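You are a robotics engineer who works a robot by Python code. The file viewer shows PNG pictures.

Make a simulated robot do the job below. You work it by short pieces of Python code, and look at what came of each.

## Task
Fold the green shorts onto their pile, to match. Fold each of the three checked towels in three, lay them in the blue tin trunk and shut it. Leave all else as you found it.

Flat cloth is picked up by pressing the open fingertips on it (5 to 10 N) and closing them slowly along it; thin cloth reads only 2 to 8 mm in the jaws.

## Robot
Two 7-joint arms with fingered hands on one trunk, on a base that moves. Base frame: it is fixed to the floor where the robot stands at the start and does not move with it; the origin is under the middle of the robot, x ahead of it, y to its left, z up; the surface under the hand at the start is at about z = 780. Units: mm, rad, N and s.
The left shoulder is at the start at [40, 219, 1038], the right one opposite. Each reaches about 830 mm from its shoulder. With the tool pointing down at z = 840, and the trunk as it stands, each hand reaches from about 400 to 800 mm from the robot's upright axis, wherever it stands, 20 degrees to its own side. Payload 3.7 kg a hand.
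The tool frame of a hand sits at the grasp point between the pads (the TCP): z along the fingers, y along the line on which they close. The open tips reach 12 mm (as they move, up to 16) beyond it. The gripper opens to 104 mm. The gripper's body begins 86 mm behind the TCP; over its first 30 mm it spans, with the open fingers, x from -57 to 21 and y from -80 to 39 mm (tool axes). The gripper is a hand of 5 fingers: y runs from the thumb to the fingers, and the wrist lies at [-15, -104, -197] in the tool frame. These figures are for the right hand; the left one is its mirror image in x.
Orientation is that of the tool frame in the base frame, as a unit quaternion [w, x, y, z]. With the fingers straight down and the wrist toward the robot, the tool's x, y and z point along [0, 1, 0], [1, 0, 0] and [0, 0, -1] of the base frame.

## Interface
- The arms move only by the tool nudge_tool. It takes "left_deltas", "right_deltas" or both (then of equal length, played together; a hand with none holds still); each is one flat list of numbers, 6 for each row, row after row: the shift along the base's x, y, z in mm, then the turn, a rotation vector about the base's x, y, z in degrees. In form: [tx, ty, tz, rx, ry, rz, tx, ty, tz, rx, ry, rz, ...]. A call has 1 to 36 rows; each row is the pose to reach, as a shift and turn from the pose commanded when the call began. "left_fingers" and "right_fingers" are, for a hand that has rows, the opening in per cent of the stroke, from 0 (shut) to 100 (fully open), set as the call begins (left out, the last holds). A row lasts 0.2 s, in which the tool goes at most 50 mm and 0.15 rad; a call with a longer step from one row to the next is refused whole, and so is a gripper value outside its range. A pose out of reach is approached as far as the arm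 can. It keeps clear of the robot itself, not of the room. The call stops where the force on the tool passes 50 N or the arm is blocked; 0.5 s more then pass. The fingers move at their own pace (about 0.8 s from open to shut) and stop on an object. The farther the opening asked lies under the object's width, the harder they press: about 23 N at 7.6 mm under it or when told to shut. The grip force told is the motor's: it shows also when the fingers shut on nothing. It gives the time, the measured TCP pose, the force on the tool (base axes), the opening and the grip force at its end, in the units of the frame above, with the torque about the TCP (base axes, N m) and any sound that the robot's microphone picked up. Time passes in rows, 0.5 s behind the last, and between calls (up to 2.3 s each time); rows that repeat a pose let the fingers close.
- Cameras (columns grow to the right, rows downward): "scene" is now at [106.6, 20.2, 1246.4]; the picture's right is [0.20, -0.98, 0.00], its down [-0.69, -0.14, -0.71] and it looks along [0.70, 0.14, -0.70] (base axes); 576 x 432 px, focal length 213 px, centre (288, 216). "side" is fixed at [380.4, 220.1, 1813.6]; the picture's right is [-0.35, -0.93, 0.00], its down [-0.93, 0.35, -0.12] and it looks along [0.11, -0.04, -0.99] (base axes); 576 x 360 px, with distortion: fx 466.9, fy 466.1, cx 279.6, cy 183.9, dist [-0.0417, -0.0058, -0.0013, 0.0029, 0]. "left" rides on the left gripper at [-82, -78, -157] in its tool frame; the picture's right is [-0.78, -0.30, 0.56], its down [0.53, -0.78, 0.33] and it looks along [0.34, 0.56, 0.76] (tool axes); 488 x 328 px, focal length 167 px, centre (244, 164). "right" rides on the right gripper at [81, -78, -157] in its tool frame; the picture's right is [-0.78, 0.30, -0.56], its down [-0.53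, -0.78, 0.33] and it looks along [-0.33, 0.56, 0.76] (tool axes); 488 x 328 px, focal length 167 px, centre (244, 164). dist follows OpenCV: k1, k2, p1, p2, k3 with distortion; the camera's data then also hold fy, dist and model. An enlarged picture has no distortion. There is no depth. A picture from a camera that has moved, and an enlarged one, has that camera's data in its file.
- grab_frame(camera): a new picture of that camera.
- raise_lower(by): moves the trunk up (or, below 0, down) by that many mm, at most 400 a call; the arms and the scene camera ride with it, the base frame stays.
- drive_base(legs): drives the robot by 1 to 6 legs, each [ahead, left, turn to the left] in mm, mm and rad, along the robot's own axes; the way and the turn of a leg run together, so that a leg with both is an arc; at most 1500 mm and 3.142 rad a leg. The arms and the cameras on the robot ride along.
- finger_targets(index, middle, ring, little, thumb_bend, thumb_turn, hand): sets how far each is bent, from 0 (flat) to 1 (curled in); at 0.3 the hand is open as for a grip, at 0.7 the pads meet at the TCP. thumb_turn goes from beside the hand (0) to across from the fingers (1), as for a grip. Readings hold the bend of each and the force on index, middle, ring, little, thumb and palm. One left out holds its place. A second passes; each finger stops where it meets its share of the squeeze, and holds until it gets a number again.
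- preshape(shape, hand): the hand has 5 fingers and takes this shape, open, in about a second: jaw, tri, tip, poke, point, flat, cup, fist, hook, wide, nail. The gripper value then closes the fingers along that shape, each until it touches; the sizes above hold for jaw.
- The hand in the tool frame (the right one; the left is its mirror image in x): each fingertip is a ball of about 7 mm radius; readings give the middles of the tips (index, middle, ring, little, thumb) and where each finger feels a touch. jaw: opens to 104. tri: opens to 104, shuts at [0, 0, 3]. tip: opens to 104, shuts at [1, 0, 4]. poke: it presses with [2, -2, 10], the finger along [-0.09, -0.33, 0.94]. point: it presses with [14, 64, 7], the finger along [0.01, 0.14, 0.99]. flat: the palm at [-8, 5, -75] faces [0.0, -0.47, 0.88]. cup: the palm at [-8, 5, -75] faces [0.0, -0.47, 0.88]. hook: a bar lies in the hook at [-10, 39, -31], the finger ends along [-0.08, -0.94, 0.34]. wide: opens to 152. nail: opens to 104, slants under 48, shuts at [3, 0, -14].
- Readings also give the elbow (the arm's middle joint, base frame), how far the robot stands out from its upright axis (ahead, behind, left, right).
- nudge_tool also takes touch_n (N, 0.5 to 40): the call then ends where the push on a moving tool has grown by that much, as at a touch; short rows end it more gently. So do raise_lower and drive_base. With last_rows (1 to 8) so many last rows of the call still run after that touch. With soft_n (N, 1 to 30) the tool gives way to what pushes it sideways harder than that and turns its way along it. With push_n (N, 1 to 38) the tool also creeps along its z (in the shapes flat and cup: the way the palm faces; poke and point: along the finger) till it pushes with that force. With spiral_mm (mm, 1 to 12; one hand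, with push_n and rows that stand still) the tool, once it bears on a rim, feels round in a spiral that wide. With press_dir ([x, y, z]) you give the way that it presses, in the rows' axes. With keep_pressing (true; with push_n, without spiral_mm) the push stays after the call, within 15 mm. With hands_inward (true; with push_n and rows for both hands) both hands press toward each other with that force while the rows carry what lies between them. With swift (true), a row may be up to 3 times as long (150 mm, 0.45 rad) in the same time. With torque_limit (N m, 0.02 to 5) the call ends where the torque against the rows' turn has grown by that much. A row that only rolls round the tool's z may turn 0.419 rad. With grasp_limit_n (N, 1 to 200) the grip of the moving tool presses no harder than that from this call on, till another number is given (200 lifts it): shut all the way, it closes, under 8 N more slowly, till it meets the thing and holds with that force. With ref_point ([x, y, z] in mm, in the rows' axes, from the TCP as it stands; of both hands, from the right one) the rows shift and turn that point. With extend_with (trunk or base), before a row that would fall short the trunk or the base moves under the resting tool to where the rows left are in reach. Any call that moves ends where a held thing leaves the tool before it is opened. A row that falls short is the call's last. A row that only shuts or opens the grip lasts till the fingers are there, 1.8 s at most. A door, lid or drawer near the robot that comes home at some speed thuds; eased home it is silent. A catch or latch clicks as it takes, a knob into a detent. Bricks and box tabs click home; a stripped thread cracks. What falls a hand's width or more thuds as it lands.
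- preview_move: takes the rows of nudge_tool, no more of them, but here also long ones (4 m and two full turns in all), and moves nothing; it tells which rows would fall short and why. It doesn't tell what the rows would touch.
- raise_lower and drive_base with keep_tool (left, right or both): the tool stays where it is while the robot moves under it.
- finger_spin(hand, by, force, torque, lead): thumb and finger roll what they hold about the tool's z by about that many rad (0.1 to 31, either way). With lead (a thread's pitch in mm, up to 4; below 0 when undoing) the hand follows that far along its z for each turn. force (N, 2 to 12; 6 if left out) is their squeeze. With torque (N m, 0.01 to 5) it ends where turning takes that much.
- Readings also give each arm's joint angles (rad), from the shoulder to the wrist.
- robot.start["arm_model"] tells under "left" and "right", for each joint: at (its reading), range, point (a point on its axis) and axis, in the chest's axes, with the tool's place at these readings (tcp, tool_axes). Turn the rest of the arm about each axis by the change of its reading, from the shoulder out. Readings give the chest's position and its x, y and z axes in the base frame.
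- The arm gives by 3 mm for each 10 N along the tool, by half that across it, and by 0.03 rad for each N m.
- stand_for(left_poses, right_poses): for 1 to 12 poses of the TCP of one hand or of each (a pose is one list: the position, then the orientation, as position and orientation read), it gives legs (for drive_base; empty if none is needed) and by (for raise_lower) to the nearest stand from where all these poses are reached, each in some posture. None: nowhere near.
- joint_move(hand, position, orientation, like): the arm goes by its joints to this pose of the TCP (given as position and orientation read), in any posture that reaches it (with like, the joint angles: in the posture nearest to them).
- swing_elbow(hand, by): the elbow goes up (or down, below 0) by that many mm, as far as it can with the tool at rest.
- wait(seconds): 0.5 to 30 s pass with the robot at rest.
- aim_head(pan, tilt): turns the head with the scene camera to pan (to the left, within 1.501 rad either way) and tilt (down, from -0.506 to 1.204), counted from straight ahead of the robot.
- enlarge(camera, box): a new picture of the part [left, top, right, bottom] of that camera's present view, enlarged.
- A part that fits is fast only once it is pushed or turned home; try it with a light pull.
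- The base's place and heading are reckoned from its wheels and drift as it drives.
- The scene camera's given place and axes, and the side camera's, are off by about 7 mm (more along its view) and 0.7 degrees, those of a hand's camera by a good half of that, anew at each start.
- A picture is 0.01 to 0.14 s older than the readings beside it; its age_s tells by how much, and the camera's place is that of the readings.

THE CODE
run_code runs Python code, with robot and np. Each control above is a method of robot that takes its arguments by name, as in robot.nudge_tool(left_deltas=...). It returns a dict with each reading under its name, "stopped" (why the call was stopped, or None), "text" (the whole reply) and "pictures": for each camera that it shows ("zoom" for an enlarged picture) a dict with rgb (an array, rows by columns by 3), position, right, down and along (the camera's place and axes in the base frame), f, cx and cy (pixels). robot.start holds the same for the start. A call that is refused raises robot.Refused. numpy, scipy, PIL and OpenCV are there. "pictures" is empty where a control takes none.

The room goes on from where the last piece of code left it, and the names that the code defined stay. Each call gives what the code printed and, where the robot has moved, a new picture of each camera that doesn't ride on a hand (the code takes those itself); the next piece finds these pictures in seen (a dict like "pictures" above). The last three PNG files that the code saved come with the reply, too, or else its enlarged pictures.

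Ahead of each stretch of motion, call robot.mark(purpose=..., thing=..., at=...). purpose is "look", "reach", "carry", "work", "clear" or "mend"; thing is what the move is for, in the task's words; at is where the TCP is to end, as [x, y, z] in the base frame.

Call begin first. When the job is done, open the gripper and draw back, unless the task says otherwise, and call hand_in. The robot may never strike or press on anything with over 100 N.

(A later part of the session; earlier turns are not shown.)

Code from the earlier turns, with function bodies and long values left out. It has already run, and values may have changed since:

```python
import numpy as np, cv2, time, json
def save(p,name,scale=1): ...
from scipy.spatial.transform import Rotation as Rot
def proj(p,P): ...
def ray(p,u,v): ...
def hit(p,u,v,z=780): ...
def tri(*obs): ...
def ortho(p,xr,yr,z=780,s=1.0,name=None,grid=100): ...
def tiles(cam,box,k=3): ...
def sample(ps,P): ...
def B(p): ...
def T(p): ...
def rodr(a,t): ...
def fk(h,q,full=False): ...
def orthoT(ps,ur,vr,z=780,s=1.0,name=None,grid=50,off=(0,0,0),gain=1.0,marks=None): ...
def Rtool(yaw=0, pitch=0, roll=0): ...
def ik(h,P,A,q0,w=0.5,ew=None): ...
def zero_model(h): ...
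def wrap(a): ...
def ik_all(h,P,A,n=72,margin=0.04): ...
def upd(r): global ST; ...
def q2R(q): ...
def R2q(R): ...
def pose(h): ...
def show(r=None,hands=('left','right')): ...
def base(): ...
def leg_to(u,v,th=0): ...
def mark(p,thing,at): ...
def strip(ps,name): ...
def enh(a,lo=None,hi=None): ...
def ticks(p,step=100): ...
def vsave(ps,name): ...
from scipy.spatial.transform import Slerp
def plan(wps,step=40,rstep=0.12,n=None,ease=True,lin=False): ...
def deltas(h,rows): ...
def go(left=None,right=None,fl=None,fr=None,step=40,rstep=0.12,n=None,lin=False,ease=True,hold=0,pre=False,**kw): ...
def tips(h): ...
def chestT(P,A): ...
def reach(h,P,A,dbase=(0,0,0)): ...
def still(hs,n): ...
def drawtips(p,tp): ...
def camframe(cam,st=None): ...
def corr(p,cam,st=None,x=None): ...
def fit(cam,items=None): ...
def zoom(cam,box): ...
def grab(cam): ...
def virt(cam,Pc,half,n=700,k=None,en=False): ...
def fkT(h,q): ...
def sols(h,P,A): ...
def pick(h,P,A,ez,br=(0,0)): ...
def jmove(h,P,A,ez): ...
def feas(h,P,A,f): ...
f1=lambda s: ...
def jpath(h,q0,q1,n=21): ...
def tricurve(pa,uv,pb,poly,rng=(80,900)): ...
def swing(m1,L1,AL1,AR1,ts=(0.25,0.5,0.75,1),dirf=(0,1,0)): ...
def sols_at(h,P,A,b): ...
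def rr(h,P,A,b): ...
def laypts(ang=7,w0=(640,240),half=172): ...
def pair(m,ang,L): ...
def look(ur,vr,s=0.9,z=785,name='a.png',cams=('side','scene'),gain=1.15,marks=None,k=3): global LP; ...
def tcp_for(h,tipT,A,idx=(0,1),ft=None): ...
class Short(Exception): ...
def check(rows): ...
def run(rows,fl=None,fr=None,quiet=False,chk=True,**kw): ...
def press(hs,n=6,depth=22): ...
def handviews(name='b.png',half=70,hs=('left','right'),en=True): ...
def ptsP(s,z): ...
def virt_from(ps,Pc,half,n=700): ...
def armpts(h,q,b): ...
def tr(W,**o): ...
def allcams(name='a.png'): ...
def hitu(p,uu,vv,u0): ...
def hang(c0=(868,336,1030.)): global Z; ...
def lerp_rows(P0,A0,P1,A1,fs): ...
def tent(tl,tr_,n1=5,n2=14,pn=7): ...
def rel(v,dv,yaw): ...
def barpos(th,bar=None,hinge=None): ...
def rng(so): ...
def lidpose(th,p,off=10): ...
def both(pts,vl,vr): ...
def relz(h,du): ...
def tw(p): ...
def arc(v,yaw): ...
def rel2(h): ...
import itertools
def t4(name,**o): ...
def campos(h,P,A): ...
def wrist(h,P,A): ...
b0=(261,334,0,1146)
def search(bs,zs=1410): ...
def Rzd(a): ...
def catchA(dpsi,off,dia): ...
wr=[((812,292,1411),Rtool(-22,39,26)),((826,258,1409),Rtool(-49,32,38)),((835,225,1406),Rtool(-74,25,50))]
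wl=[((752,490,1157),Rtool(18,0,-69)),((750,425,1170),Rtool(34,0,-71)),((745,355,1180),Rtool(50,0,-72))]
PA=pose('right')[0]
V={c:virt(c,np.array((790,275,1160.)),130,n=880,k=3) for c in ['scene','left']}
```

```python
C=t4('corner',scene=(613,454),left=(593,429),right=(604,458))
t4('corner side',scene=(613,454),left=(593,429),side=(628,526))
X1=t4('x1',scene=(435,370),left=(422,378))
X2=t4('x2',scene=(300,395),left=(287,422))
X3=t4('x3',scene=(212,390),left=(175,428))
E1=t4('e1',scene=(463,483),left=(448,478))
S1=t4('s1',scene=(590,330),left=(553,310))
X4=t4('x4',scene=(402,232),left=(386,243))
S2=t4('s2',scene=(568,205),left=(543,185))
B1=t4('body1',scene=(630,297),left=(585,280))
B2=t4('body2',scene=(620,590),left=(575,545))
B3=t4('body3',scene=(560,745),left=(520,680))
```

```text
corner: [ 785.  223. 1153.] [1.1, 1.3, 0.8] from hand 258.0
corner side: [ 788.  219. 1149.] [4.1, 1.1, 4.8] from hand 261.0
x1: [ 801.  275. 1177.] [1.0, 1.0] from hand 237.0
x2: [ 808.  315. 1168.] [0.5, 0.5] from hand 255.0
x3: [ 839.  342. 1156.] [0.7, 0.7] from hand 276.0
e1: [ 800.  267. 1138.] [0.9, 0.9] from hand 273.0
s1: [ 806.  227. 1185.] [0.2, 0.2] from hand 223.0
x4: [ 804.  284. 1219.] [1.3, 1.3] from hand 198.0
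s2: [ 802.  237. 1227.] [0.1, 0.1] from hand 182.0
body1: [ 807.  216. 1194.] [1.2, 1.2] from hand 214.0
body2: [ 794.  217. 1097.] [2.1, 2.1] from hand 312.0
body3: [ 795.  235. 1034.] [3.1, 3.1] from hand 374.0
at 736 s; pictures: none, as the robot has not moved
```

```python
m=robot.start['arm_model']['left'];print([ (j['range']) for j in m['joints']] if 'joints' in m else m)
el_=(E1-C)/np.linalg.norm(E1-C);es_=(S1-C)/np.linalg.norm(S1-C);nB_=np.cross(es_,el_);nB_/=np.linalg.norm(nB_);print(el_.round(2),es_.round(2),nB_.round(2))
dg=(el_+es_)/np.linalg.norm(el_+es_);pp=np.cross(nB_,dg)
if pp@es_<0: pp=-pp
def catch2(off,dia,tw=0):
    a=np.radians(dia-45);z=np.cos(a)*dg+np.sin(a)*pp;o=np.radians(off)
    z2=np.cos(o)*z-np.sin(o)*nB_;y=np.cos(o)*nB_+np.sin(o)*z
    return np.stack([np.cross(y,z2),y,z2],1)@Rzd(tw)
Pg=C+27*dg
for dv,du in ((0,0),(40,0),(80,0),(80,25)):
  print('shift',du,dv,'holder',len(sols_at('right',PA+[du,dv,0],pose('right')[1],b0)))
  for off in (25,35,45,55):
    print('  off',off,[(d,[len(sols_at('left',Pg+[du,dv,0],catch2(off,d,tw),b0)) for tw in (-20,0,20)]) for d in (30,45,60,75,90)])
```

```text
{'at': [-0.41958, 1.23691, 1.12294, 2.03034, 1.44199, -1.67133, 0.15394], 'range': [[-1.15192, 2.96706], [-0.40143, 2.56563], [-2.56563, 2.56563], [0.03491, 2.51327], [-2.86234, 2.86234], [-2.00713, 2.00713], [-3.00197, 3.00197]], 'point': [[39.5, 148.2, 1.0], [39.5, 216.7, 1.1], [26.8, 306.7, -27.2], [12.0, 522.5, -81.1], [84.1, 527.5, -18.2], [228.3, 496.4, 115.6], [261.4, 496.6, 71.7]], 'axis': [[0.0, -1.0, -0.0023], [0.9135, 0.0009, -0.4069], [0.1334, -0.9455, 0.2972], [0.6569, -0.1402, -0.7408], [-0.7242, 0.1558, -0.6717], [-0.1235, -0.9877, -0.096], [-0.6023, -0.0023, 0.7983]], 'slides': [False, False, False, False, False, False, False], 'tcp':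 [332.8, 482.1, -81.7], 'tool_axes': [[0.001, 1.0, 0.0037], [1.0, -0.001, 0.0006], [0.0006, 0.0037, -1.0]]}
[ 0.29  0.91 -0.3 ] [0.53 0.12 0.84] [-0.8   0.4   0.45]
shift 0 0 holder 4
  off 25 [(30, [0, 0, 0]), (45, [0, 0, 0]), (60, [0, 0, 0]), (75, [0, 0, 0]), (90, [0, 0, 0])]
  off 35 [(30, [0, 0, 0]), (45, [0, 0, 0]), (60, [0, 0, 0]), (75, [0, 0, 0]), (90, [0, 0, 0])]
  off 45 [(30, [0, 0, 0]), (45, [0, 0, 0]), (60, [0, 0, 0]), (75, [0, 0, 0]), (90, [0, 0, 0])]
  off 55 [(30, [0, 0, 0]), (45, [0, 0, 0]), (60, [0, 0, 0]), (75, [0, 0, 0]), (90, [0, 0, 0])]
shift 0 40 holder 3
  off 25 [(30, [0, 0, 0]), (45, [0, 0, 0]), (60, [0, 0, 0]), (75, [0, 0, 0]), (90, [0, 0, 0])]
  off 35 [(30, [0, 0, 0]), (45, [0, 0, 0]), (60, [0, 0, 0]), (75, [0, 0, 0]), (90, [0, 0, 0])]
  off 45 [(30, [0, 0, 0]), (45, [0, 0, 0]), (60, [0, 0, 0]), (75, [0, 0, 0]), (90, [0, 0, 0])]
  off 55 [(30, [0, 0, 0]), (45, [0, 0, 0]), (60, [0, 0, 0]), (75, [0, 0, 0]), (90, [0, 0, 0])]
shift 0 80 holder 0
  off 25 [(30, [0, 0, 0]), (45, [0, 0, 0]), (60, [0, 0, 0]), (75, [0, 0, 0]), (90, [0, 0, 0])]
  off 35 [(30, [0, 0, 0]), (45, [0, 0, 0]), (60, [0, 0, 0]), (75, [0, 0, 0]), (90, [0, 0, 0])]
  off 45 [(30, [0, 0, 0]), (45, [0, 0, 0]), (60, [0, 0, 0]), (75, [0, 0, 0]), (90, [0, 0, 0])]
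  off 55 [(30, [0, 0, 0]), (45, [0, 0, 0]), (60, [0, 0, 0]), (75, [0, 0, 0]), (90, [0, 0, 0])]
shift 25 80 holder 0
  off 25 [(30, [0, 0, 0]), (45, [0, 0, 0]), (60, [0, 0, 0]), (75, [0, 0, 0]), (90, [0, 0, 0])]
  off 35 [(30, [0, 0, 0]), (45, [0, 0, 0]), (60, [0, 0, 0]), (75, [0, 0, 0]), (90, [0, 0, 0])]
  off 45 [(30, [0, 0, 0]), (45, [0, 0, 0]), (60, [0, 0, 0]), (75, [0, 0, 0]), (90, [0, 0, 0])]
  off 55 [(30, [0, 0, 0]), (45, [0, 0, 0]), (60, [0, 0, 0]), (75, [0, 0, 0]), (90, [0, 0, 0])]
at 736 s; pictures: none, as the robot has not moved
```

```python
Rs=Rot.random(6000,random_state=1).as_matrix()
def rate(Pg,dpsi,bs=b0,top=8):
    Rz=Rzd(dpsi);n=Rz@nB_;e1=Rz@el_;e2=Rz@es_;d=Rz@dg;p=Rz@pp;out=[]
    for A in Rs:
        y,z=A[:,1],A[:,2];ang=np.degrees(np.arccos(np.clip(y@n,-1,1)))
        if ang>70: continue
        off=np.degrees(np.arcsin(-z@n));dia=45+np.degrees(np.arctan2(z@p,z@d))
        if off<-5 or not(-10<dia<125): continue
        s=sols_at('left',Pg,A,bs)
        if len(s)>=2: out.append((round(ang),round(off),round(dia),len(s),z.round(2).tolist(),y.round(2).tolist(),rng(s)))
    out.sort(key=lambda o:o[0])
    for o in out[:top]: print('  ',o)
print('now');rate(Pg,0)
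print('v+40');rate(Pg+[0,40,0],0)
print('v+100,+25');rate(Pg+[0,100,0],25)
print('chest up');rate(Pg+[0,40,0],0,(261,334,0,1225))
print('chest down');rate(Pg+[0,40,0],0,(261,334,0,1080))
```

```text
now
   (54, 7, 123, 3, [0.37, -0.45, 0.81], [-0.88, -0.45, 0.15], (3, 949, 955, np.float64(-0.1)))
   (54, 40, 115, 2, [0.78, -0.48, 0.4], [-0.61, -0.46, 0.64], (2, 886, 889, np.float64(-0.09)))
   (59, 6, 122, 3, [0.38, -0.43, 0.82], [-0.84, -0.53, 0.11], (3, 943, 949, np.float64(-0.08)))
   (61, 38, 120, 3, [0.74, -0.53, 0.42], [-0.67, -0.6, 0.44], (3, 894, 898, np.float64(-0.04)))
   (61, 61, 116, 2, [0.86, -0.5, 0.04], [-0.0, 0.08, 1.0], (2, 873, 1275, np.float64(-0.03)))
   (62, 18, 117, 2, [0.57, -0.42, 0.71], [-0.76, -0.6, 0.25], (2, 911, 918, np.float64(-0.01)))
   (62, 25, 97, 2, [0.78, -0.16, 0.6], [-0.57, -0.59, 0.57], (2, 884, 884, np.float64(-0.19)))
   (63, 62, 113, 2, [0.88, -0.48, 0.02], [0.06, 0.15, 0.99], (2, 1251, 1277, np.float64(0.04)))
v+40
   (37, 32, 124, 2, [0.65, -0.57, 0.5], [-0.7, -0.18, 0.7], (2, 894, 896, np.float64(-0.14)))
   (45, 40, 112, 2, [0.81, -0.44, 0.39], [-0.51, -0.19, 0.84], (2, 874, 877, np.float64(-0.18)))
   (48, 47, 118, 2, [0.81, -0.52, 0.27], [-0.34, -0.05, 0.94], (2, 870, 874, np.float64(-0.17)))
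   (54, 7, 123, 4, [0.37, -0.45, 0.81], [-0.88, -0.45, 0.15], (4, 939, 947, np.float64(-0.0)))
   (54, 40, 115, 3, [0.78, -0.48, 0.4], [-0.61, -0.46, 0.64], (3, 880, 885, np.float64(0.01)))
   (59, 6, 122, 4, [0.38, -0.43, 0.82], [-0.84, -0.53, 0.11], (4, 933, 943, np.float64(0.01)))
   (61, 38, 120, 3, [0.74, -0.53, 0.42], [-0.67, -0.6, 0.44], (3, 889, 895, np.float64(0.05)))
   (62, 18, 117, 2, [0.57, -0.42, 0.71], [-0.76, -0.6, 0.25], (2, 905, 914, np.float64(0.08)))
v+100,+25
   (32, 14, 118, 2, [0.64, -0.16, 0.76], [-0.71, -0.49, 0.5], (2, 883, 885, np.float64(-0.11)))
   (41, 1, 107, 2, [0.46, 0.03, 0.89], [-0.67, -0.64, 0.38], (2, 901, 903, np.float64(-0.17)))
   (43, 17, 114, 2, [0.68, -0.09, 0.73], [-0.6, -0.64, 0.48], (2, 873, 875, np.float64(-0.1)))
   (44, 13, 112, 2, [0.63, -0.06, 0.77], [-0.61, -0.66, 0.45], (2, 877, 880, np.float64(-0.12)))
   (52, 14, 108, 2, [0.65, 0.0, 0.76], [-0.5, -0.75, 0.43], (2, 871, 874, np.float64(-0.12)))
   (56, 1, 119, 4, [0.46, -0.18, 0.87], [-0.58, -0.81, 0.13], (4, 891, 897, np.float64(0.05)))
   (56, 30, 105, 2, [0.83, 0.05, 0.55], [-0.35, -0.73, 0.59], (2, 858, 861, np.float64(-0.13)))
   (57, 21, 103, 2, [0.74, 0.09, 0.67], [-0.37, -0.77, 0.51], (2, 862, 866, np.float64(-0.14)))
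chest up
   (48, 47, 118, 2, [0.81, -0.52, 0.27], [-0.34, -0.05, 0.94], (2, 935, 940, np.float64(-0.16)))
   (50, 50, 122, 2, [0.8, -0.55, 0.23], [-0.22, 0.08, 0.97], (2, 933, 938, np.float64(-0.17)))
   (50, 17, 122, 3, [0.51, -0.49, 0.7], [-0.85, -0.42, 0.32], (3, 984, 992, np.float64(0.02)))
   (54, 7, 123, 5, [0.37, -0.45, 0.81], [-0.88, -0.45, 0.15], (5, 1012, 1018, np.float64(-0.04)))
   (57, 56, 117, 2, [0.85, -0.51, 0.12], [-0.12, 0.03, 0.99], (2, 929, 934, np.float64(-0.17)))
   (59, 6, 122, 5, [0.38, -0.43, 0.82], [-0.84, -0.53, 0.11], (5, 1005, 1011, np.float64(-0.02)))
   (61, 38, 120, 2, [0.74, -0.53, 0.42], [-0.67, -0.6, 0.44], (2, 951, 957, np.float64(-0.18)))
   (62, 18, 117, 4, [0.57, -0.42, 0.71], [-0.76, -0.6, 0.25], (4, 967, 977, np.float64(0.06)))
chest down
   (37, 32, 124, 3, [0.65, -0.57, 0.5], [-0.7, -0.18, 0.7], (3, 847, 851, np.float64(-0.04)))
   (45, 40, 112, 2, [0.81, -0.44, 0.39], [-0.51, -0.19, 0.84], (2, 827, 830, np.float64(-0.07)))
   (48, 47, 118, 2, [0.81, -0.52, 0.27], [-0.34, -0.05, 0.94], (2, 824, 828, np.float64(-0.07)))
   (54, 7, 123, 2, [0.37, -0.45, 0.81], [-0.88, -0.45, 0.15], (2, 893, 900, np.float64(0.01)))
   (54, 40, 115, 4, [0.78, -0.48, 0.4], [-0.61, -0.46, 0.64], (4, 837, 854, np.float64(0.11)))
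   (56, 53, 103, 2, [0.91, -0.38, 0.18], [-0.27, -0.19, 0.94], (2, 822, 825, np.float64(-0.1)))
   (57, 56, 117, 2, [0.85, -0.51, 0.12], [-0.12, 0.03, 0.99], (2, 822, 826, np.float64(-0.09)))
   (58, 57, 91, 2, [0.95, -0.29, 0.09], [-0.09, 0.03, 1.0], (2, 1233, 1258, np.float64(0.1)))
at 736 s; pictures: none, as the robot has not moved
```

```python
Z={c:virt(c,np.array((830,235,900.)),150,n=700,k=2) for c in ['scene','left']}
Z['top']=virt('scene',np.array((830,235,1370.)),90,n=400,k=4)
vsave(list(Z.values()),'a.png')
for cz in (1146,1225):
  bs=(261,334,0,cz);out=[]
  for yaw in (-45,-30,-15,0,15,30):
    for p in (20,35,50,65):
      for ro in (-30,-45,-60,-75):
        A=Rtool(yaw,p,ro)
        for u,v in itertools.product((740,790,840),(150,220,290)):
            s=sols_at('right',(u,v,1385),A,bs)
            if len(s)>=3: out.append((round(np.degrees(np.arctan2(A[1,2],A[0,2]))),round(-A[2,0],2),yaw,p,ro,u,v,rng(s)))
  print(cz,len(out))
  for g in (0.5,0.71,0.87,0.97):
    for v in (150,220,290):
      oo=sorted([o for o in out if abs(o[1]-g)<.02 and o[6]==v],key=lambda o:(o[0],-o[7][0]))
      print('  ',oo[:2])
```

```text
1146 739
   [(-84, np.float64(0.5), -30, 20, -30, 840, 150, (8, 1340, 1392, np.float64(-0.01))), (-84, np.float64(0.5), -30, 20, -30, 790, 150, (5, 1391, 1429, np.float64(0.13)))]
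   [(-84, np.float64(0.5), -30, 20, -30, 790, 220, (4, 1389, 1407, np.float64(-0.11))), (-84, np.float64(0.5), -30, 20, -30, 740, 220, (3, 1424, 1435, np.float64(-0.04)))]
   [(-69, np.float64(0.5), -15, 20, -30, 790, 290, (7, 1369, 1412, np.float64(-0.14))), (-69, np.float64(0.5), -15, 20, -30, 740, 290, (4, 1412, 1435, np.float64(-0.06)))]
   [(-93, np.float64(0.71), -30, 20, -45, 840, 150, (12, 1302, 1366, np.float64(-0.13))), (-93, np.float64(0.71), -30, 20, -45, 740, 150, (3, 1421, 1438, np.float64(0.09)))]
   [(-93, np.float64(0.71), -30, 20, -45, 740, 220, (3, 1414, 1422, np.float64(-0.15))), (-93, np.float64(0.71), -30, 20, -45, 790, 220, (3, 1372, 1381, np.float64(-0.23)))]
   [(-78, np.float64(0.71), -15, 20, -45, 740, 290, (4, 1406, 1424, np.float64(-0.16))), (-78, np.float64(0.71), -15, 20, -45, 790, 290, (4, 1360, 1384, np.float64(-0.24)))]
   [(-97, np.float64(0.87), -30, 20, -60, 840, 150, (11, 1294, 1346, np.float64(-0.19))), (-96, np.float64(0.87), -45, 35, -60, 840, 150, (6, 1317, 1356, np.float64(-0.12)))]
   [(-82, np.float64(0.87), -15, 20, -60, 840, 220, (12, 1274, 1380, np.float64(-0.15))), (-82, np.float64(0.87), -15, 20, -60, 790, 220, (5, 1378, 1417, np.float64(-0.04)))]
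   [(-67, np.float64(0.87), -45, 65, -60, 840, 290, (11, 1219, 1389, np.float64(-0.13))), (-67, np.float64(0.87), 0, 20, -60, 840, 290, (11, 1278, 1392, np.float64(-0.17)))]
   [(-99, np.float64(0.97), -30, 20, -75, 840, 150, (10, 1275, 1340, np.float64(-0.18))), (-99, np.float64(0.97), -45, 35, -75, 840, 150, (8, 1264, 1345, np.float64(-0.14)))]
   [(-84, np.float64(0.97), -15, 20, -75, 840, 220, (11, 1260, 1373, np.float64(-0.16))), (-84, np.float64(0.97), -30, 35, -75, 840, 220, (10, 1250, 1375, np.float64(-0.14)))]
   [(-69, np.float64(0.97), -45, 65, -75, 840, 290, (11, 1222, 1387, np.float64(-0.14))), (-69, np.float64(0.97), -30, 50, -75, 840, 290, (11, 1233, 1388, np.float64(-0.15)))]
1225 747
   [(-99, np.float64(0.5), -45, 20, -30, 840, 150, (3, 1433, 1447, np.float64(-0.07))), (-84, np.float64(0.5), -30, 20, -30, 840, 150, (5, 1423, 1480, np.float64(0.17)))]
   [(-84, np.float64(0.5), -30, 20, -30, 840, 220, (5, 1418, 1461, np.float64(-0.04))), (-84, np.float64(0.5), -30, 20, -30, 740, 220, (4, 1491, 1520, np.float64(0.07)))]
   [(-84, np.float64(0.5), -30, 20, -30, 740, 290, (3, 1487, 1498, np.float64(-0.18))), (-84, np.float64(0.5), -30, 20, -30, 790, 290, (3, 1450, 1465, np.float64(-0.21)))]
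   [(-93, np.float64(0.71), -30, 20, -45, 790, 150, (4, 1460, 1498, np.float64(0.13))), (-93, np.float64(0.71), -30, 20, -45, 840, 150, (4, 1421, 1460, np.float64(0.07)))]
   [(-93, np.float64(0.71), -30, 20, -45, 840, 220, (5, 1406, 1436, np.float64(-0.17))), (-93, np.float64(0.71), -30, 20, -45, 790, 220, (3, 1463, 1479, np.float64(-0.11)))]
   [(-78, np.float64(0.71), -15, 20, -45, 840, 290, (6, 1383, 1441, np.float64(-0.2))), (-78, np.float64(0.71), -15, 20, -45, 740, 290, (4, 1486, 1508, np.float64(-0.1)))]
   [(-97, np.float64(0.87), -30, 20, -60, 840, 150, (4, 1416, 1449, np.float64(-0.02))), (-96, np.float64(0.87), -45, 35, -60, 840, 150, (3, 1424, 1445, np.float64(-0.05)))]
   [(-82, np.float64(0.87), -15, 20, -60, 840, 220, (6, 1406, 1470, np.float64(-0.02))), (-82, np.float64(0.87), -15, 20, -60, 740, 220, (4, 1482, 1516, np.float64(0.05)))]
   [(-82, np.float64(0.87), -15, 20, -60, 790, 290, (3, 1444, 1464, np.float64(-0.22))), (-82, np.float64(0.87), -15, 20, -60, 840, 290, (3, 1376, 1399, np.float64(-0.28)))]
   [(-99, np.float64(0.97), -45, 35, -75, 840, 150, (3, 1409, 1431, np.float64(-0.07))), (-99, np.float64(0.97), -30, 20, -75, 840, 150, (3, 1412, 1433, np.float64(-0.08)))]
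   [(-84, np.float64(0.97), -30, 35, -75, 840, 220, (5, 1403, 1455, np.float64(-0.07))), (-84, np.float64(0.97), -15, 20, -75, 840, 220, (5, 1407, 1456, np.float64(-0.07)))]
   [(-69, np.float64(0.97), -30, 50, -75, 840, 290, (8, 1257, 1462, np.float64(-0.09))), (-69, np.float64(0.97), -15, 35, -75, 840, 290, (8, 1246, 1465, np.float64(-0.09)))]
at 736 s; pictures: a.png
```

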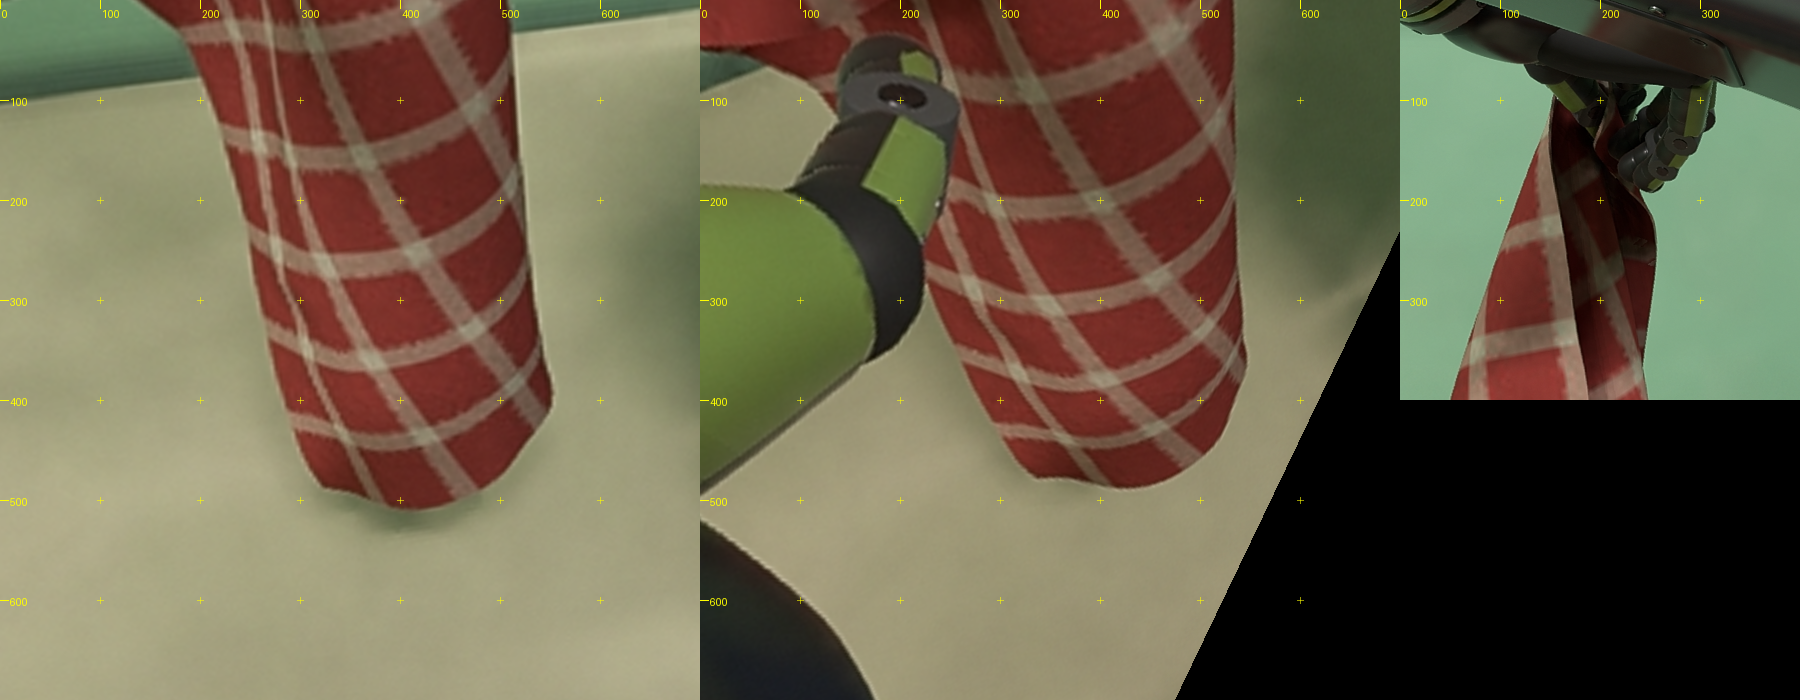

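```python
tr(Z,scene=(322,487),left=(335,478))
PR,AR=pose('right');A3=Rtool(-12,27,-55);P3=np.array((840,228,1402.))
print(A3.round(2),rng(sols_at('right',P3,A3,b0)))
sl=Slerp([0,1],Rot.from_matrix([AR,A3]))
wr=[(PR+(P3-PR)*t,sl(t).as_matrix()) for t in (0.25,0.5,0.75,1)]
for P,A in wr: print(A[:,2].round(2),A[:,0].round(2),rng(sols_at('right',P,A,b0)))
mark('work','red checked towel',P3)
r=go(right=wr,rstep=0.11,hold=4)
```

```text
[812. 253. 832.] [1.3, 1.3] from hand 575.0
[[ 0.12  0.95  0.29]
 [ 0.56  0.18 -0.81]
 [-0.82  0.26 -0.51]] (13, 1263, 1411, np.float64(-0.03))
[ 0.63 -0.32 -0.71] [0.74 0.53 0.42] (5, 1378, 1414, np.float64(-0.03))
[ 0.47 -0.48 -0.74] [ 0.68  0.73 -0.04] (6, 1365, 1415, np.float64(-0.01))
[ 0.34 -0.66 -0.67] [ 0.46  0.74 -0.49] (10, 1259, 1414, np.float64(-0.01))
[ 0.29 -0.81 -0.51] [ 0.12  0.56 -0.82] (13, 1263, 1411, np.float64(-0.03))
right T [ 838.2  228.2 1401.6] z [ 0.29 -0.81 -0.51] y [0.95 0.18 0.26] F [-0.6  0.  -0.8] w 0.2 gf 22.9 ff [0.0, 0.1, 0.0, 0.0, 0.0, 0.0] el [ 521.  138. 1372.] q [ 2.38 -0.03 -1.71  0.9   0.98 -1.69  0.22]
at 742 s; pictures: scene, side
```

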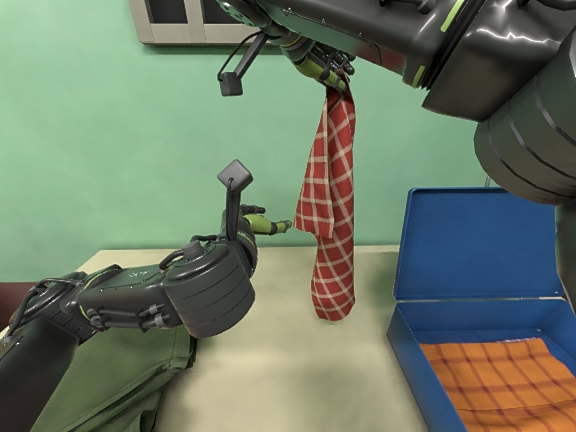

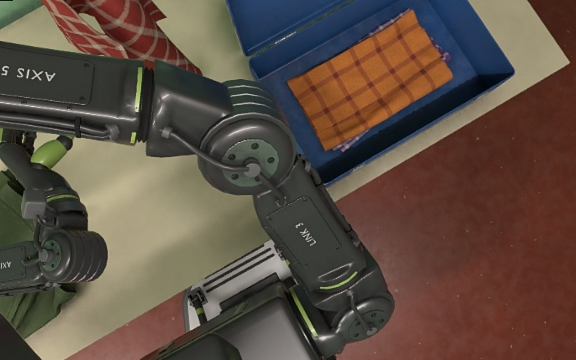

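```python
PA=pose('right')[0]
V={c:virt(c,np.array((810,265,1160.)),150,n=880,k=3) for c in ['scene','left']}
vsave(list(V.values()),'a.png')
V['side']=virt('side',np.array((810,265,1160.)),150,n=880,k=3);V['right']=virt('right',np.array((810,265,1160.)),150,n=880,k=3)
vsave([V['side'],V['right']],'b.png')
```

```text
at 748 s; pictures: a.png, b.png
```

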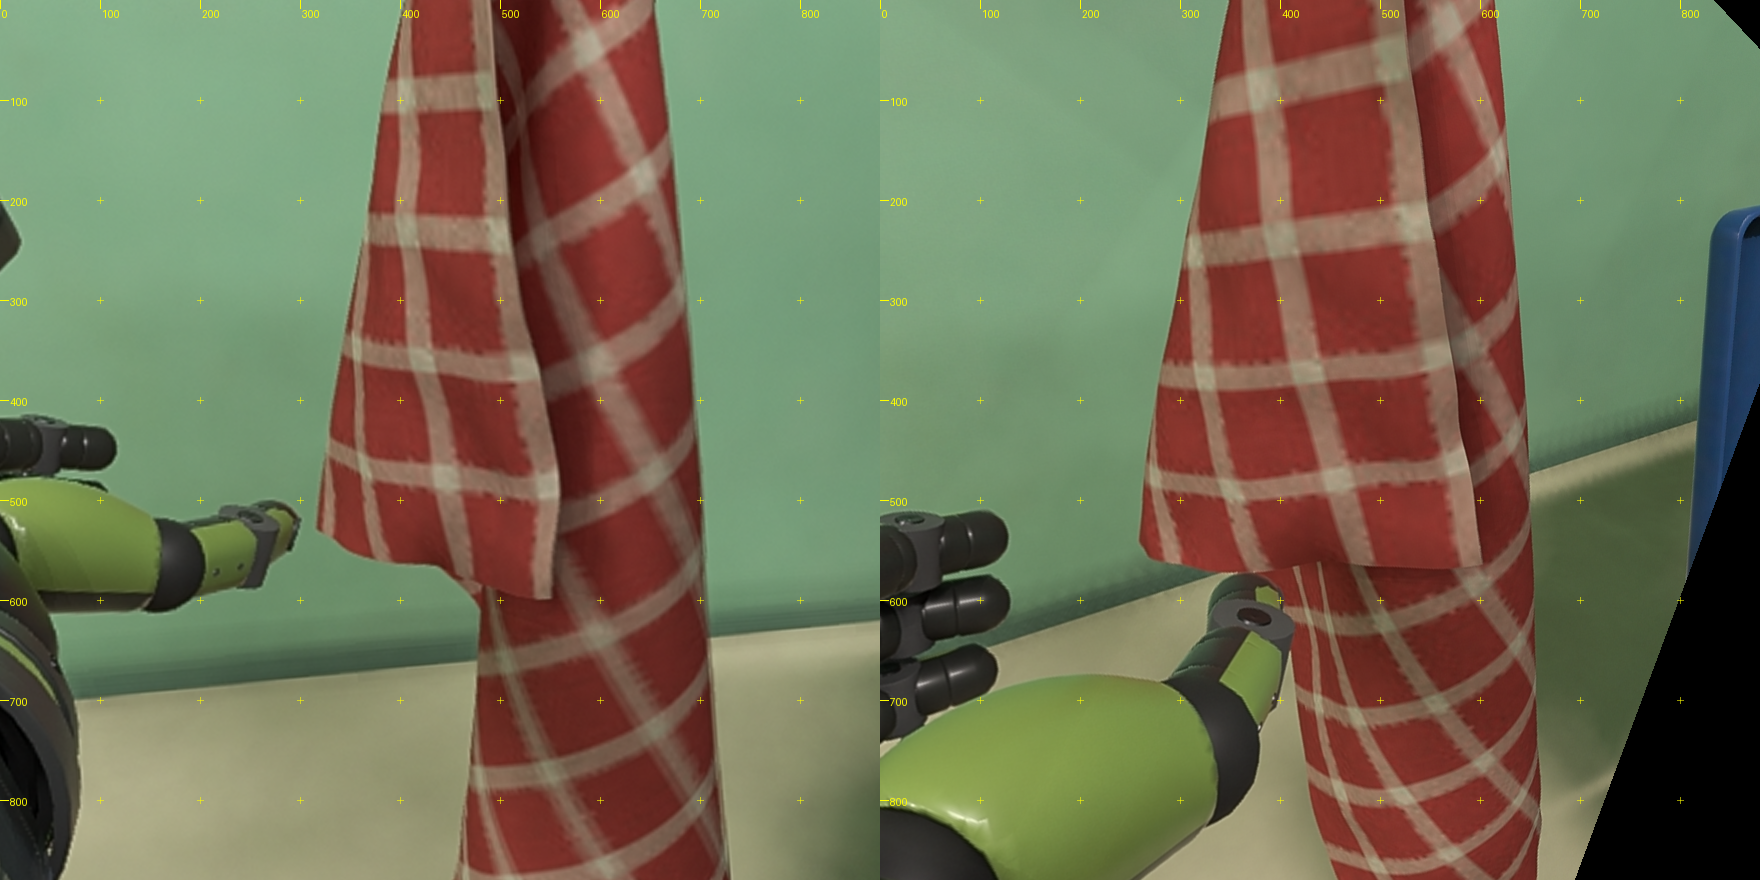

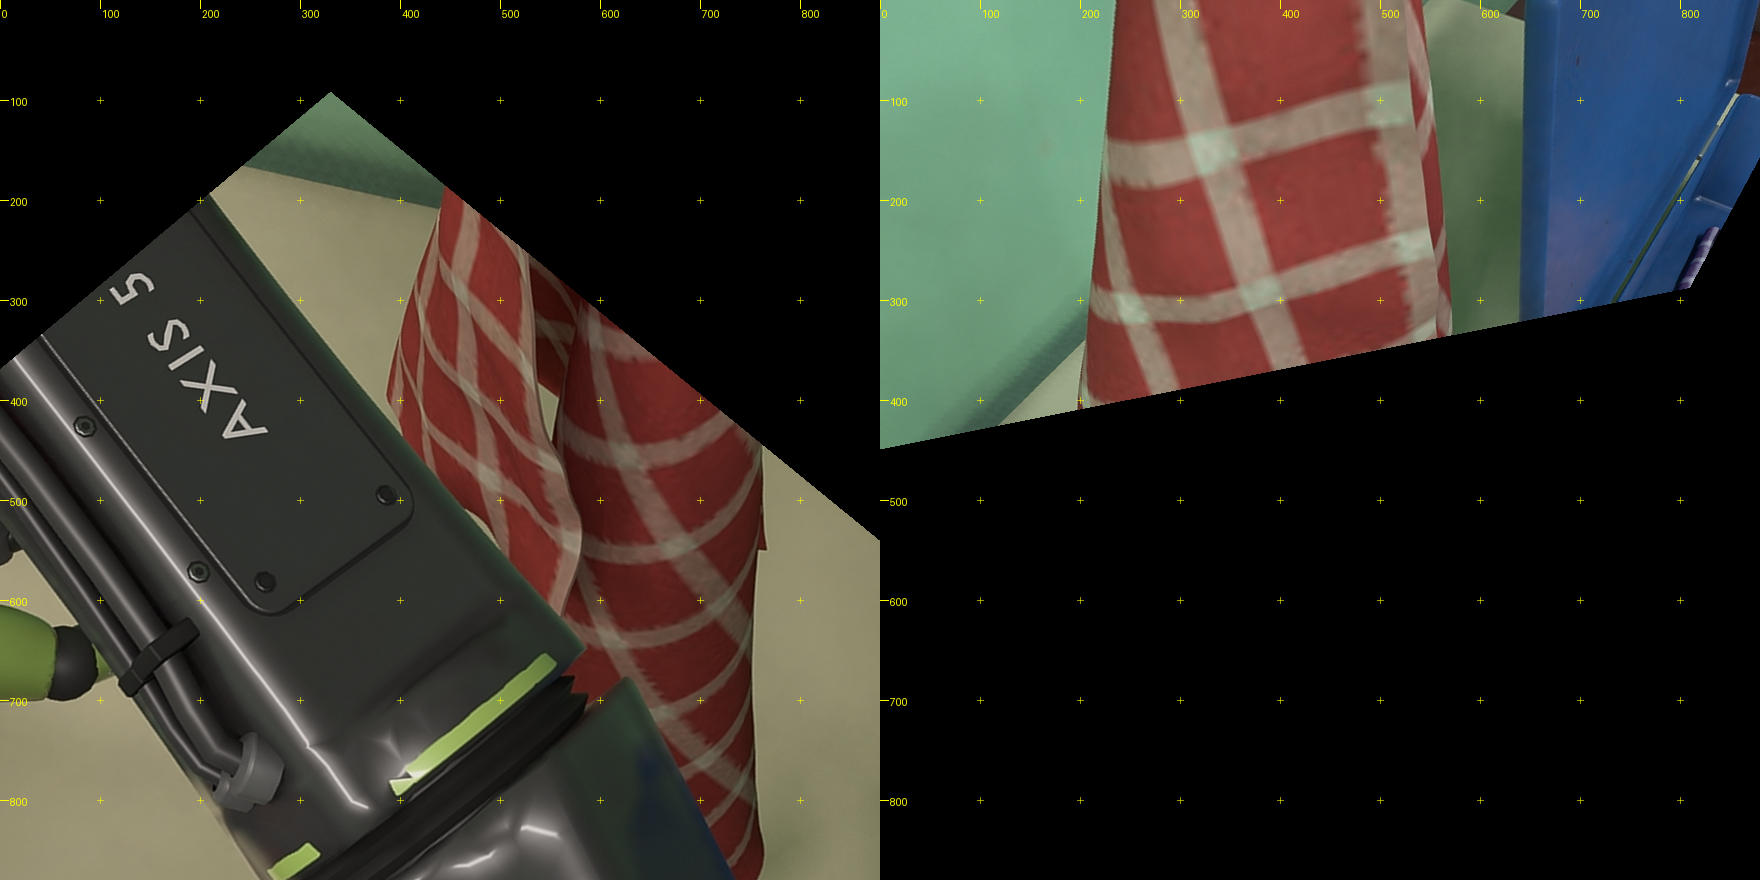

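```python
C=t4('corner',scene=(552,598),left=(602,564))
X1=t4('x1',scene=(447,478),left=(460,482))
X2=t4('x2',scene=(365,465),left=(338,490))
E1=t4('e1',scene=(466,580),left=(487,565))
S1=t4('s1',scene=(559,488),left=(588,466))
X4=t4('x4',scene=(421,362),left=(426,372))
S2=t4('s2',scene=(540,372),left=(570,352))
B1=t4('body1',scene=(600,365),left=(590,350))
B2=t4('body2',scene=(598,635),left=(565,600))
el_=(E1-C)/np.linalg.norm(E1-C);es_=(S1-C)/np.linalg.norm(S1-C);nB_=np.cross(es_,el_);nB_/=np.linalg.norm(nB_);print(el_.round(2),es_.round(2),nB_.round(2))
dg=(el_+es_)/np.linalg.norm(el_+es_);pp=np.cross(nB_,dg)
if pp@es_<0: pp=-pp
Pg=C+27*dg
print('now');rate(Pg,0)
print('v+70');rate(Pg+[0,70,0],0)
print('v+70,-20');rate(Pg+[0,70,0],-20)
for v in (228,260,290,320,350):
    print(v,[(d,len(sols_at('right',(845,v,1400),Rzd(d)@A3,b0))) for d in (0,-10,-20,-30,-40)])
```

```text
corner: [ 754.  237. 1133.] [3.0, 3.0] from hand 282.0
x1: [ 794.  265. 1153.] [0.6, 0.6] from hand 255.0
x2: [ 843.  290. 1131.] [3.9, 3.9] from hand 277.0
e1: [ 786.  259. 1119.] [1.1, 1.1] from hand 289.0
s1: [ 771.  232. 1161.] [1.1, 1.1] from hand 250.0
x4: [ 805.  272. 1191.] [1.0, 1.0] from hand 218.0
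s2: [ 777.  239. 1200.] [1.3, 1.3] from hand 211.0
body1: [ 800.  213. 1188.] [0.9, 0.9] from hand 218.0
body2: [ 803.  209. 1075.] [3.5, 3.5] from hand 329.0
[ 0.77  0.54 -0.33] [ 0.51 -0.13  0.85] [-0.42  0.83  0.38]
now
   (42, 33, 123, 2, [0.23, -0.8, 0.56], [-0.72, 0.25, 0.65], (2, 950, 951, np.float64(-0.18)))
   (44, 32, 124, 2, [0.21, -0.79, 0.58], [-0.79, 0.21, 0.58], (2, 962, 963, np.float64(-0.19)))
   (47, 42, -9, 3, [0.78, -0.15, -0.61], [-0.11, 0.93, -0.36], (3, 1295, 1337, np.float64(-0.23)))
   (47, 47, 26, 2, [0.92, -0.32, -0.23], [0.38, 0.88, 0.29], (2, 1312, 1335, np.float64(-0.23)))
   (50, 36, 111, 2, [0.39, -0.76, 0.52], [-0.72, 0.1, 0.69], (2, 917, 919, np.float64(-0.14)))
   (51, 41, -6, 3, [0.81, -0.12, -0.58], [-0.2, 0.87, -0.46], (3, 1294, 1335, np.float64(-0.24)))
   (53, 46, 43, 3, [0.92, -0.39, -0.04], [0.39, 0.92, -0.0], (3, 1281, 1332, np.float64(-0.17)))
   (53, 50, 50, 2, [0.88, -0.48, -0.01], [0.47, 0.85, 0.22], (2, 1300, 1324, np.float64(-0.19)))
v+70
   (33, 31, 122, 2, [0.23, -0.77, 0.59], [-0.51, 0.42, 0.75], (2, 917, 919, np.float64(-0.15)))
   (36, 30, -8, 2, [0.81, 0.06, -0.59], [-0.21, 0.96, -0.19], (2, 1343, 1360, np.float64(-0.22)))
   (42, 33, 123, 3, [0.23, -0.8, 0.56], [-0.72, 0.25, 0.65], (3, 932, 937, np.float64(-0.11)))
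   (42, 37, -2, 4, [0.85, -0.07, -0.53], [-0.06, 0.97, -0.22], (4, 1339, 1391, np.float64(-0.1)))
   (43, 43, 27, 3, [0.94, -0.26, -0.2], [0.31, 0.9, 0.3], (3, 1333, 1371, np.float64(-0.12)))
   (44, 32, 124, 4, [0.21, -0.79, 0.58], [-0.79, 0.21, 0.58], (4, 943, 948, np.float64(-0.03)))
   (45, 45, 9, 3, [0.88, -0.22, -0.41], [0.34, 0.91, 0.24], (3, 1360, 1395, np.float64(-0.1)))
   (45, 41, 120, 2, [0.31, -0.84, 0.44], [0.03, 0.48, 0.88], (2, 873, 875, np.float64(-0.11)))
v+70,-20
   (25, 24, 19, 3, [0.94, -0.26, -0.2], [0.31, 0.9, 0.3], (3, 1333, 1371, np.float64(-0.12)))
   (27, 27, 5, 3, [0.88, -0.22, -0.41], [0.34, 0.91, 0.24], (3, 1360, 1395, np.float64(-0.1)))
   (28, 25, 24, 3, [0.95, -0.29, -0.14], [0.31, 0.94, 0.12], (3, 1336, 1374, np.float64(-0.12)))
   (28, 27, 10, 4, [0.9, -0.25, -0.35], [0.31, 0.94, 0.14], (4, 1333, 1394, np.float64(-0.03)))
   (29, 28, 19, 4, [0.92, -0.32, -0.23], [0.38, 0.88, 0.29], (4, 1316, 1381, np.float64(-0.02)))
   (35, 33, 36, 5, [0.88, -0.48, -0.01], [0.47, 0.85, 0.22], (5, 1058, 1365, np.float64(0.25)))
   (35, 21, -5, 4, [0.85, -0.07, -0.53], [-0.06, 0.97, -0.22], (4, 1339, 1391, np.float64(-0.1)))
   (36, 28, 32, 4, [0.92, -0.39, -0.04], [0.39, 0.92, -0.0], (4, 1312, 1377, np.float64(-0.01)))
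228 [(0, 13), (-10, 10), (-20, 0), (-30, 0), (-40, 0)]
260 [(0, 11), (-10, 0), (-20, 0), (-30, 0), (-40, 0)]
290 [(0, 3), (-10, 0), (-20, 0), (-30, 0), (-40, 0)]
320 [(0, 0), (-10, 0), (-20, 0), (-30, 0), (-40, 0)]
350 [(0, 0), (-10, 0), (-20, 0), (-30, 0), (-40, 0)]
at 748 s; pictures: none, as the robot has not moved
```

```python
relC=Pg-PA;print(relC.round())
for cz in (1146,1225):
  bs=(261,334,0,cz);out=[]
  for u in (780,810,840,870,900,930):
    for v in (100,140,180,220,260,300,340):
      dd=[d for d in range(-50,25,5) if len(sols_at('right',(u,v,1400),Rzd(d)@A3,bs))>=2]
      if not dd: continue
      d=min(dd);Pc=np.array((u,v,1400))+Rzd(0.7*d)@relC
      best={}
      for ro in (-70,-85,-100):
        for y in range(110,20,-3):
          s=sols_at('left',Pc,Rtool(y,0,ro),bs)
          for nm,ss in (('lo',[k for k in s if 925<k[1][2]<1150]),('hi',[k for k in s if k[1][2]>=1150])):
            if ss and y>best.get(nm,(0,))[0]: best[nm]=(y,ro,int(ss[0][1][2]))
      out.append((u,v,d,{k:(round(35+0.7*d-(b[0]-90)),)+b for k,b in best.items()}))
  for nm in ('lo','hi'):
    for o in sorted([o for o in out if nm in o[3]],key=lambda o:o[3][nm][0])[:6]: print(cz,nm,o)
```

```text
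[ -61.   16. -259.]
1146 lo (810, 100, -35, {'hi': (44, 56, -85, 1224), 'lo': (44, 56, -85, 1052)})
1146 lo (810, 140, -30, {'hi': (39, 65, -70, 1288), 'lo': (45, 59, -85, 1022)})
1146 lo (840, 140, -25, {'hi': (42, 65, -85, 1222), 'lo': (46, 62, -85, 1057)})
1146 lo (840, 100, -30, {'lo': (48, 56, -70, 1123), 'hi': (48, 56, -70, 1155)})
1146 lo (840, 180, -20, {'hi': (37, 74, -70, 1282), 'lo': (49, 62, -85, 1029)})
1146 lo (780, 100, -35, {'hi': (48, 53, -85, 1232), 'lo': (50, 50, -85, 1017)})
1146 hi (780, 300, -5, {'hi': (26, 95, -70, 1359), 'lo': (68, 53, -85, 964)})
1146 hi (780, 340, 5, {'hi': (30, 98, -70, 1370), 'lo': (102, 26, -70, 935)})
1146 hi (810, 300, 0, {'hi': (30, 95, -70, 1349), 'lo': (69, 56, -85, 967)})
1146 hi (810, 220, -20, {'hi': (31, 80, -70, 1324), 'lo': (55, 56, -85, 996)})
1146 hi (810, 340, 10, {'hi': (31, 101, -70, 1353), 'lo': (73, 59, -85, 969)})
1146 hi (780, 260, -15, {'hi': (32, 83, -70, 1366), 'lo': (64, 50, -85, 962)})
1225 lo (870, 180, -25, {'hi': (36, 71, -70, 1313), 'lo': (36, 71, -85, 1093)})
1225 lo (840, 100, -40, {'lo': (38, 59, -70, 1148), 'hi': (41, 56, -70, 1150)})
1225 lo (840, 140, -35, {'lo': (38, 62, -70, 1090), 'hi': (38, 62, -70, 1318)})
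1225 lo (840, 180, -30, {'hi': (33, 71, -70, 1319), 'lo': (39, 65, -85, 1087)})
1225 lo (870, 140, -30, {'lo': (39, 65, -70, 1125), 'hi': (39, 65, -70, 1154)})
1225 lo (900, 180, -15, {'lo': (40, 74, -100, 1148), 'hi': (44, 71, -70, 1159)})
1225 hi (810, 260, -20, {'hi': (28, 83, -70, 1366), 'lo': (55, 56, -70, 1026)})
1225 hi (840, 260, -15, {'hi': (28, 86, -70, 1353), 'lo': (52, 62, -70, 1032)})
1225 hi (870, 220, -20, {'hi': (28, 83, -70, 1307), 'lo': (46, 65, -70, 1068)})
1225 hi (810, 340, 0, {'hi': (30, 95, -70, 1399), 'lo': (66, 59, -70, 998)})
1225 hi (840, 220, -25, {'hi': (30, 77, -70, 1326), 'lo': (48, 59, -70, 1033)})
1225 hi (870, 300, 0, {'hi': (30, 95, -70, 1342), 'lo': (57, 68, -70, 1039)})
at 748 s; pictures: none, as the robot has not moved
```

```python
out=[]
for (p,ro) in ((27,-55),(20,-65),(35,-70),(15,-50),(20,-80)):
 for u in (830,850,870,890):
  for v in (140,165,190,215):
      dd=[d for d in range(-55,5,3) if len(sols_at('right',(u,v,1368),Rtool(d,p,ro),b0))>=3]
      if not dd: continue
      A=Rtool(min(dd),p,ro);d=np.degrees(np.arctan2(A[1,2],A[0,2])-np.arctan2(A3[1,2],A3[0,2]))
      Pc=np.array((u,v,1368))+Rzd(0.7*d)@relC
      for y in range(90,20,-2):
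          ss=[k for k in sols_at('left',Pc,Rtool(y,0,-85),b0) if 950<k[1][2]<1150]
          if ss: out.append((round(35+0.7*d-(y-90)),u,v,min(dd),p,ro,round(d),y,int(ss[0][1][2])));break
out.sort()
for o in out[:14]: print(o)
```

```text
(33, 850, 140, -34, 20, -80, -34, 68, 1038)
(34, 850, 140, -49, 35, -70, -32, 68, 1037)
(36, 830, 140, -55, 35, -70, -38, 62, 1036)
(37, 830, 140, -37, 20, -80, -37, 62, 1035)
(38, 830, 140, -37, 20, -65, -35, 62, 1035)
(38, 870, 165, -25, 20, -80, -25, 70, 1042)
(38, 890, 165, -22, 20, -80, -22, 72, 1046)
(39, 830, 140, -46, 27, -55, -34, 62, 1035)
(39, 850, 140, -40, 27, -55, -28, 66, 1037)
(39, 850, 140, -31, 20, -65, -29, 66, 1037)
(39, 870, 165, -40, 35, -70, -23, 70, 1042)
(39, 870, 165, -25, 20, -65, -23, 70, 1042)
(39, 890, 165, -37, 35, -70, -20, 72, 1046)
(40, 850, 165, -31, 20, -80, -31, 64, 1040)
at 748 s; pictures: none, as the robot has not moved
```

```python
P4=np.array((855,148,1371.));A4=Rtool(-34,25,-72)
PL,AL=pose('left');P5=np.array((722,238,1120.));A5=Rtool(60,0,-85)
print(rng(sols_at('right',P4,A4,b0)),[(s[1].round(),s[0].round(2)) for s in sols_at('left',P5,A5,b0)][:4])
go(left=[(P5,A5)],right=[(P4,A4)],n=10,pre=True)
mark('reach','red checked towel',(800,185,1112))
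r=go(left=[(P5,A5)],right=[(P4,A4)],n=10,fl=55,hold=3)
```

```text
(10, 1269, 1335, np.float64(-0.17)) [(array([ 554.,  460., 1316.]), array([ 2.19, -0.23, -2.05,  2.  ,  0.81, -1.85, -2.37])), (array([ 526.,  440., 1341.]), array([ 2.31, -0.3 , -2.12,  2.  ,  0.91, -1.74, -2.27]))]
10 rows: every row is in reach
left fingertips at the last pose, as now bent (base frame): [[686.0, 386.0, 1127.0], [685.0, 387.0, 1110.0], [680.0, 390.0, 1093.0], [669.0, 396.0, 1080.0], [662.0, 324.0, 1121.0]]
right fingertips at the last pose, as now bent (base frame): [[824.0, 287.0, 1364.0], [818.0, 283.0, 1383.0], [814.0, 282.0, 1398.0], [814.0, 290.0, 1416.0], [817.0, 288.0, 1372.0]]
left T [ 720.4  238.2 1120.8] z [ 0.86 -0.5  -0.09] y [ 0.5   0.87 -0.  ] F [-0.4  0.2 -0.6] w 55.6 gf 0.1 ff [0.1, 0.1, 0.0, 0.0, 0.0, 0.0] el [562. 488. 975.] q [ 0.96 -0.13 -1.25  2.02 -0.66 -2.    2.49]
right T [ 856.7  148.2 1371.8] z [-0.13 -0.95 -0.27] y [ 0.98 -0.17  0.13] F [-0.3  0.1  0.7] w 0.2 gf 22.9 ff [0.1, 0.1, 0.0, 0.1, 0.0, 0.0] el [ 560.  184. 1311.] q [ 2.16 -0.18 -1.76  0.51  0.61 -1.82 -0.06]
at 753 s; pictures: scene, side
```

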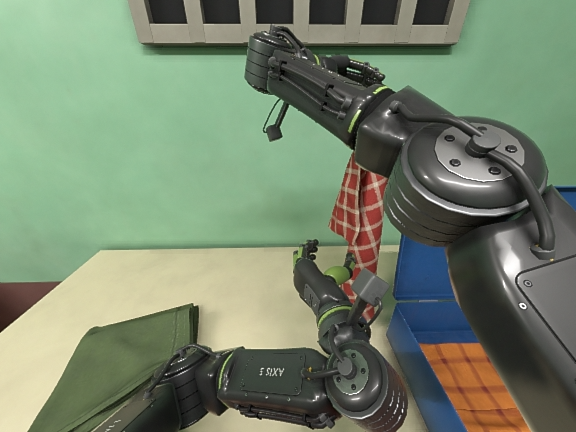

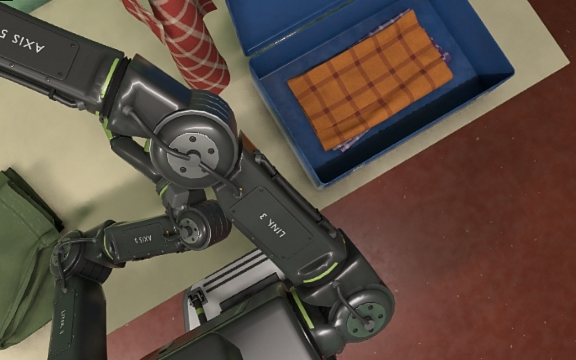

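```python
PA=pose('right')[0]
V={c:virt(c,np.array((800,190,1130.)),120,n=880,k=3) for c in ['scene','left']}
vsave(list(V.values()),'a.png')
V['side']=virt('side',np.array((800,190,1130.)),120,n=880,k=3);V['right']=virt('right',np.array((800,190,1130.)),120,n=880,k=3)
vsave([V['side'],V['right']],'b.png')
```

```text
at 758 s; pictures: a.png, b.png
```

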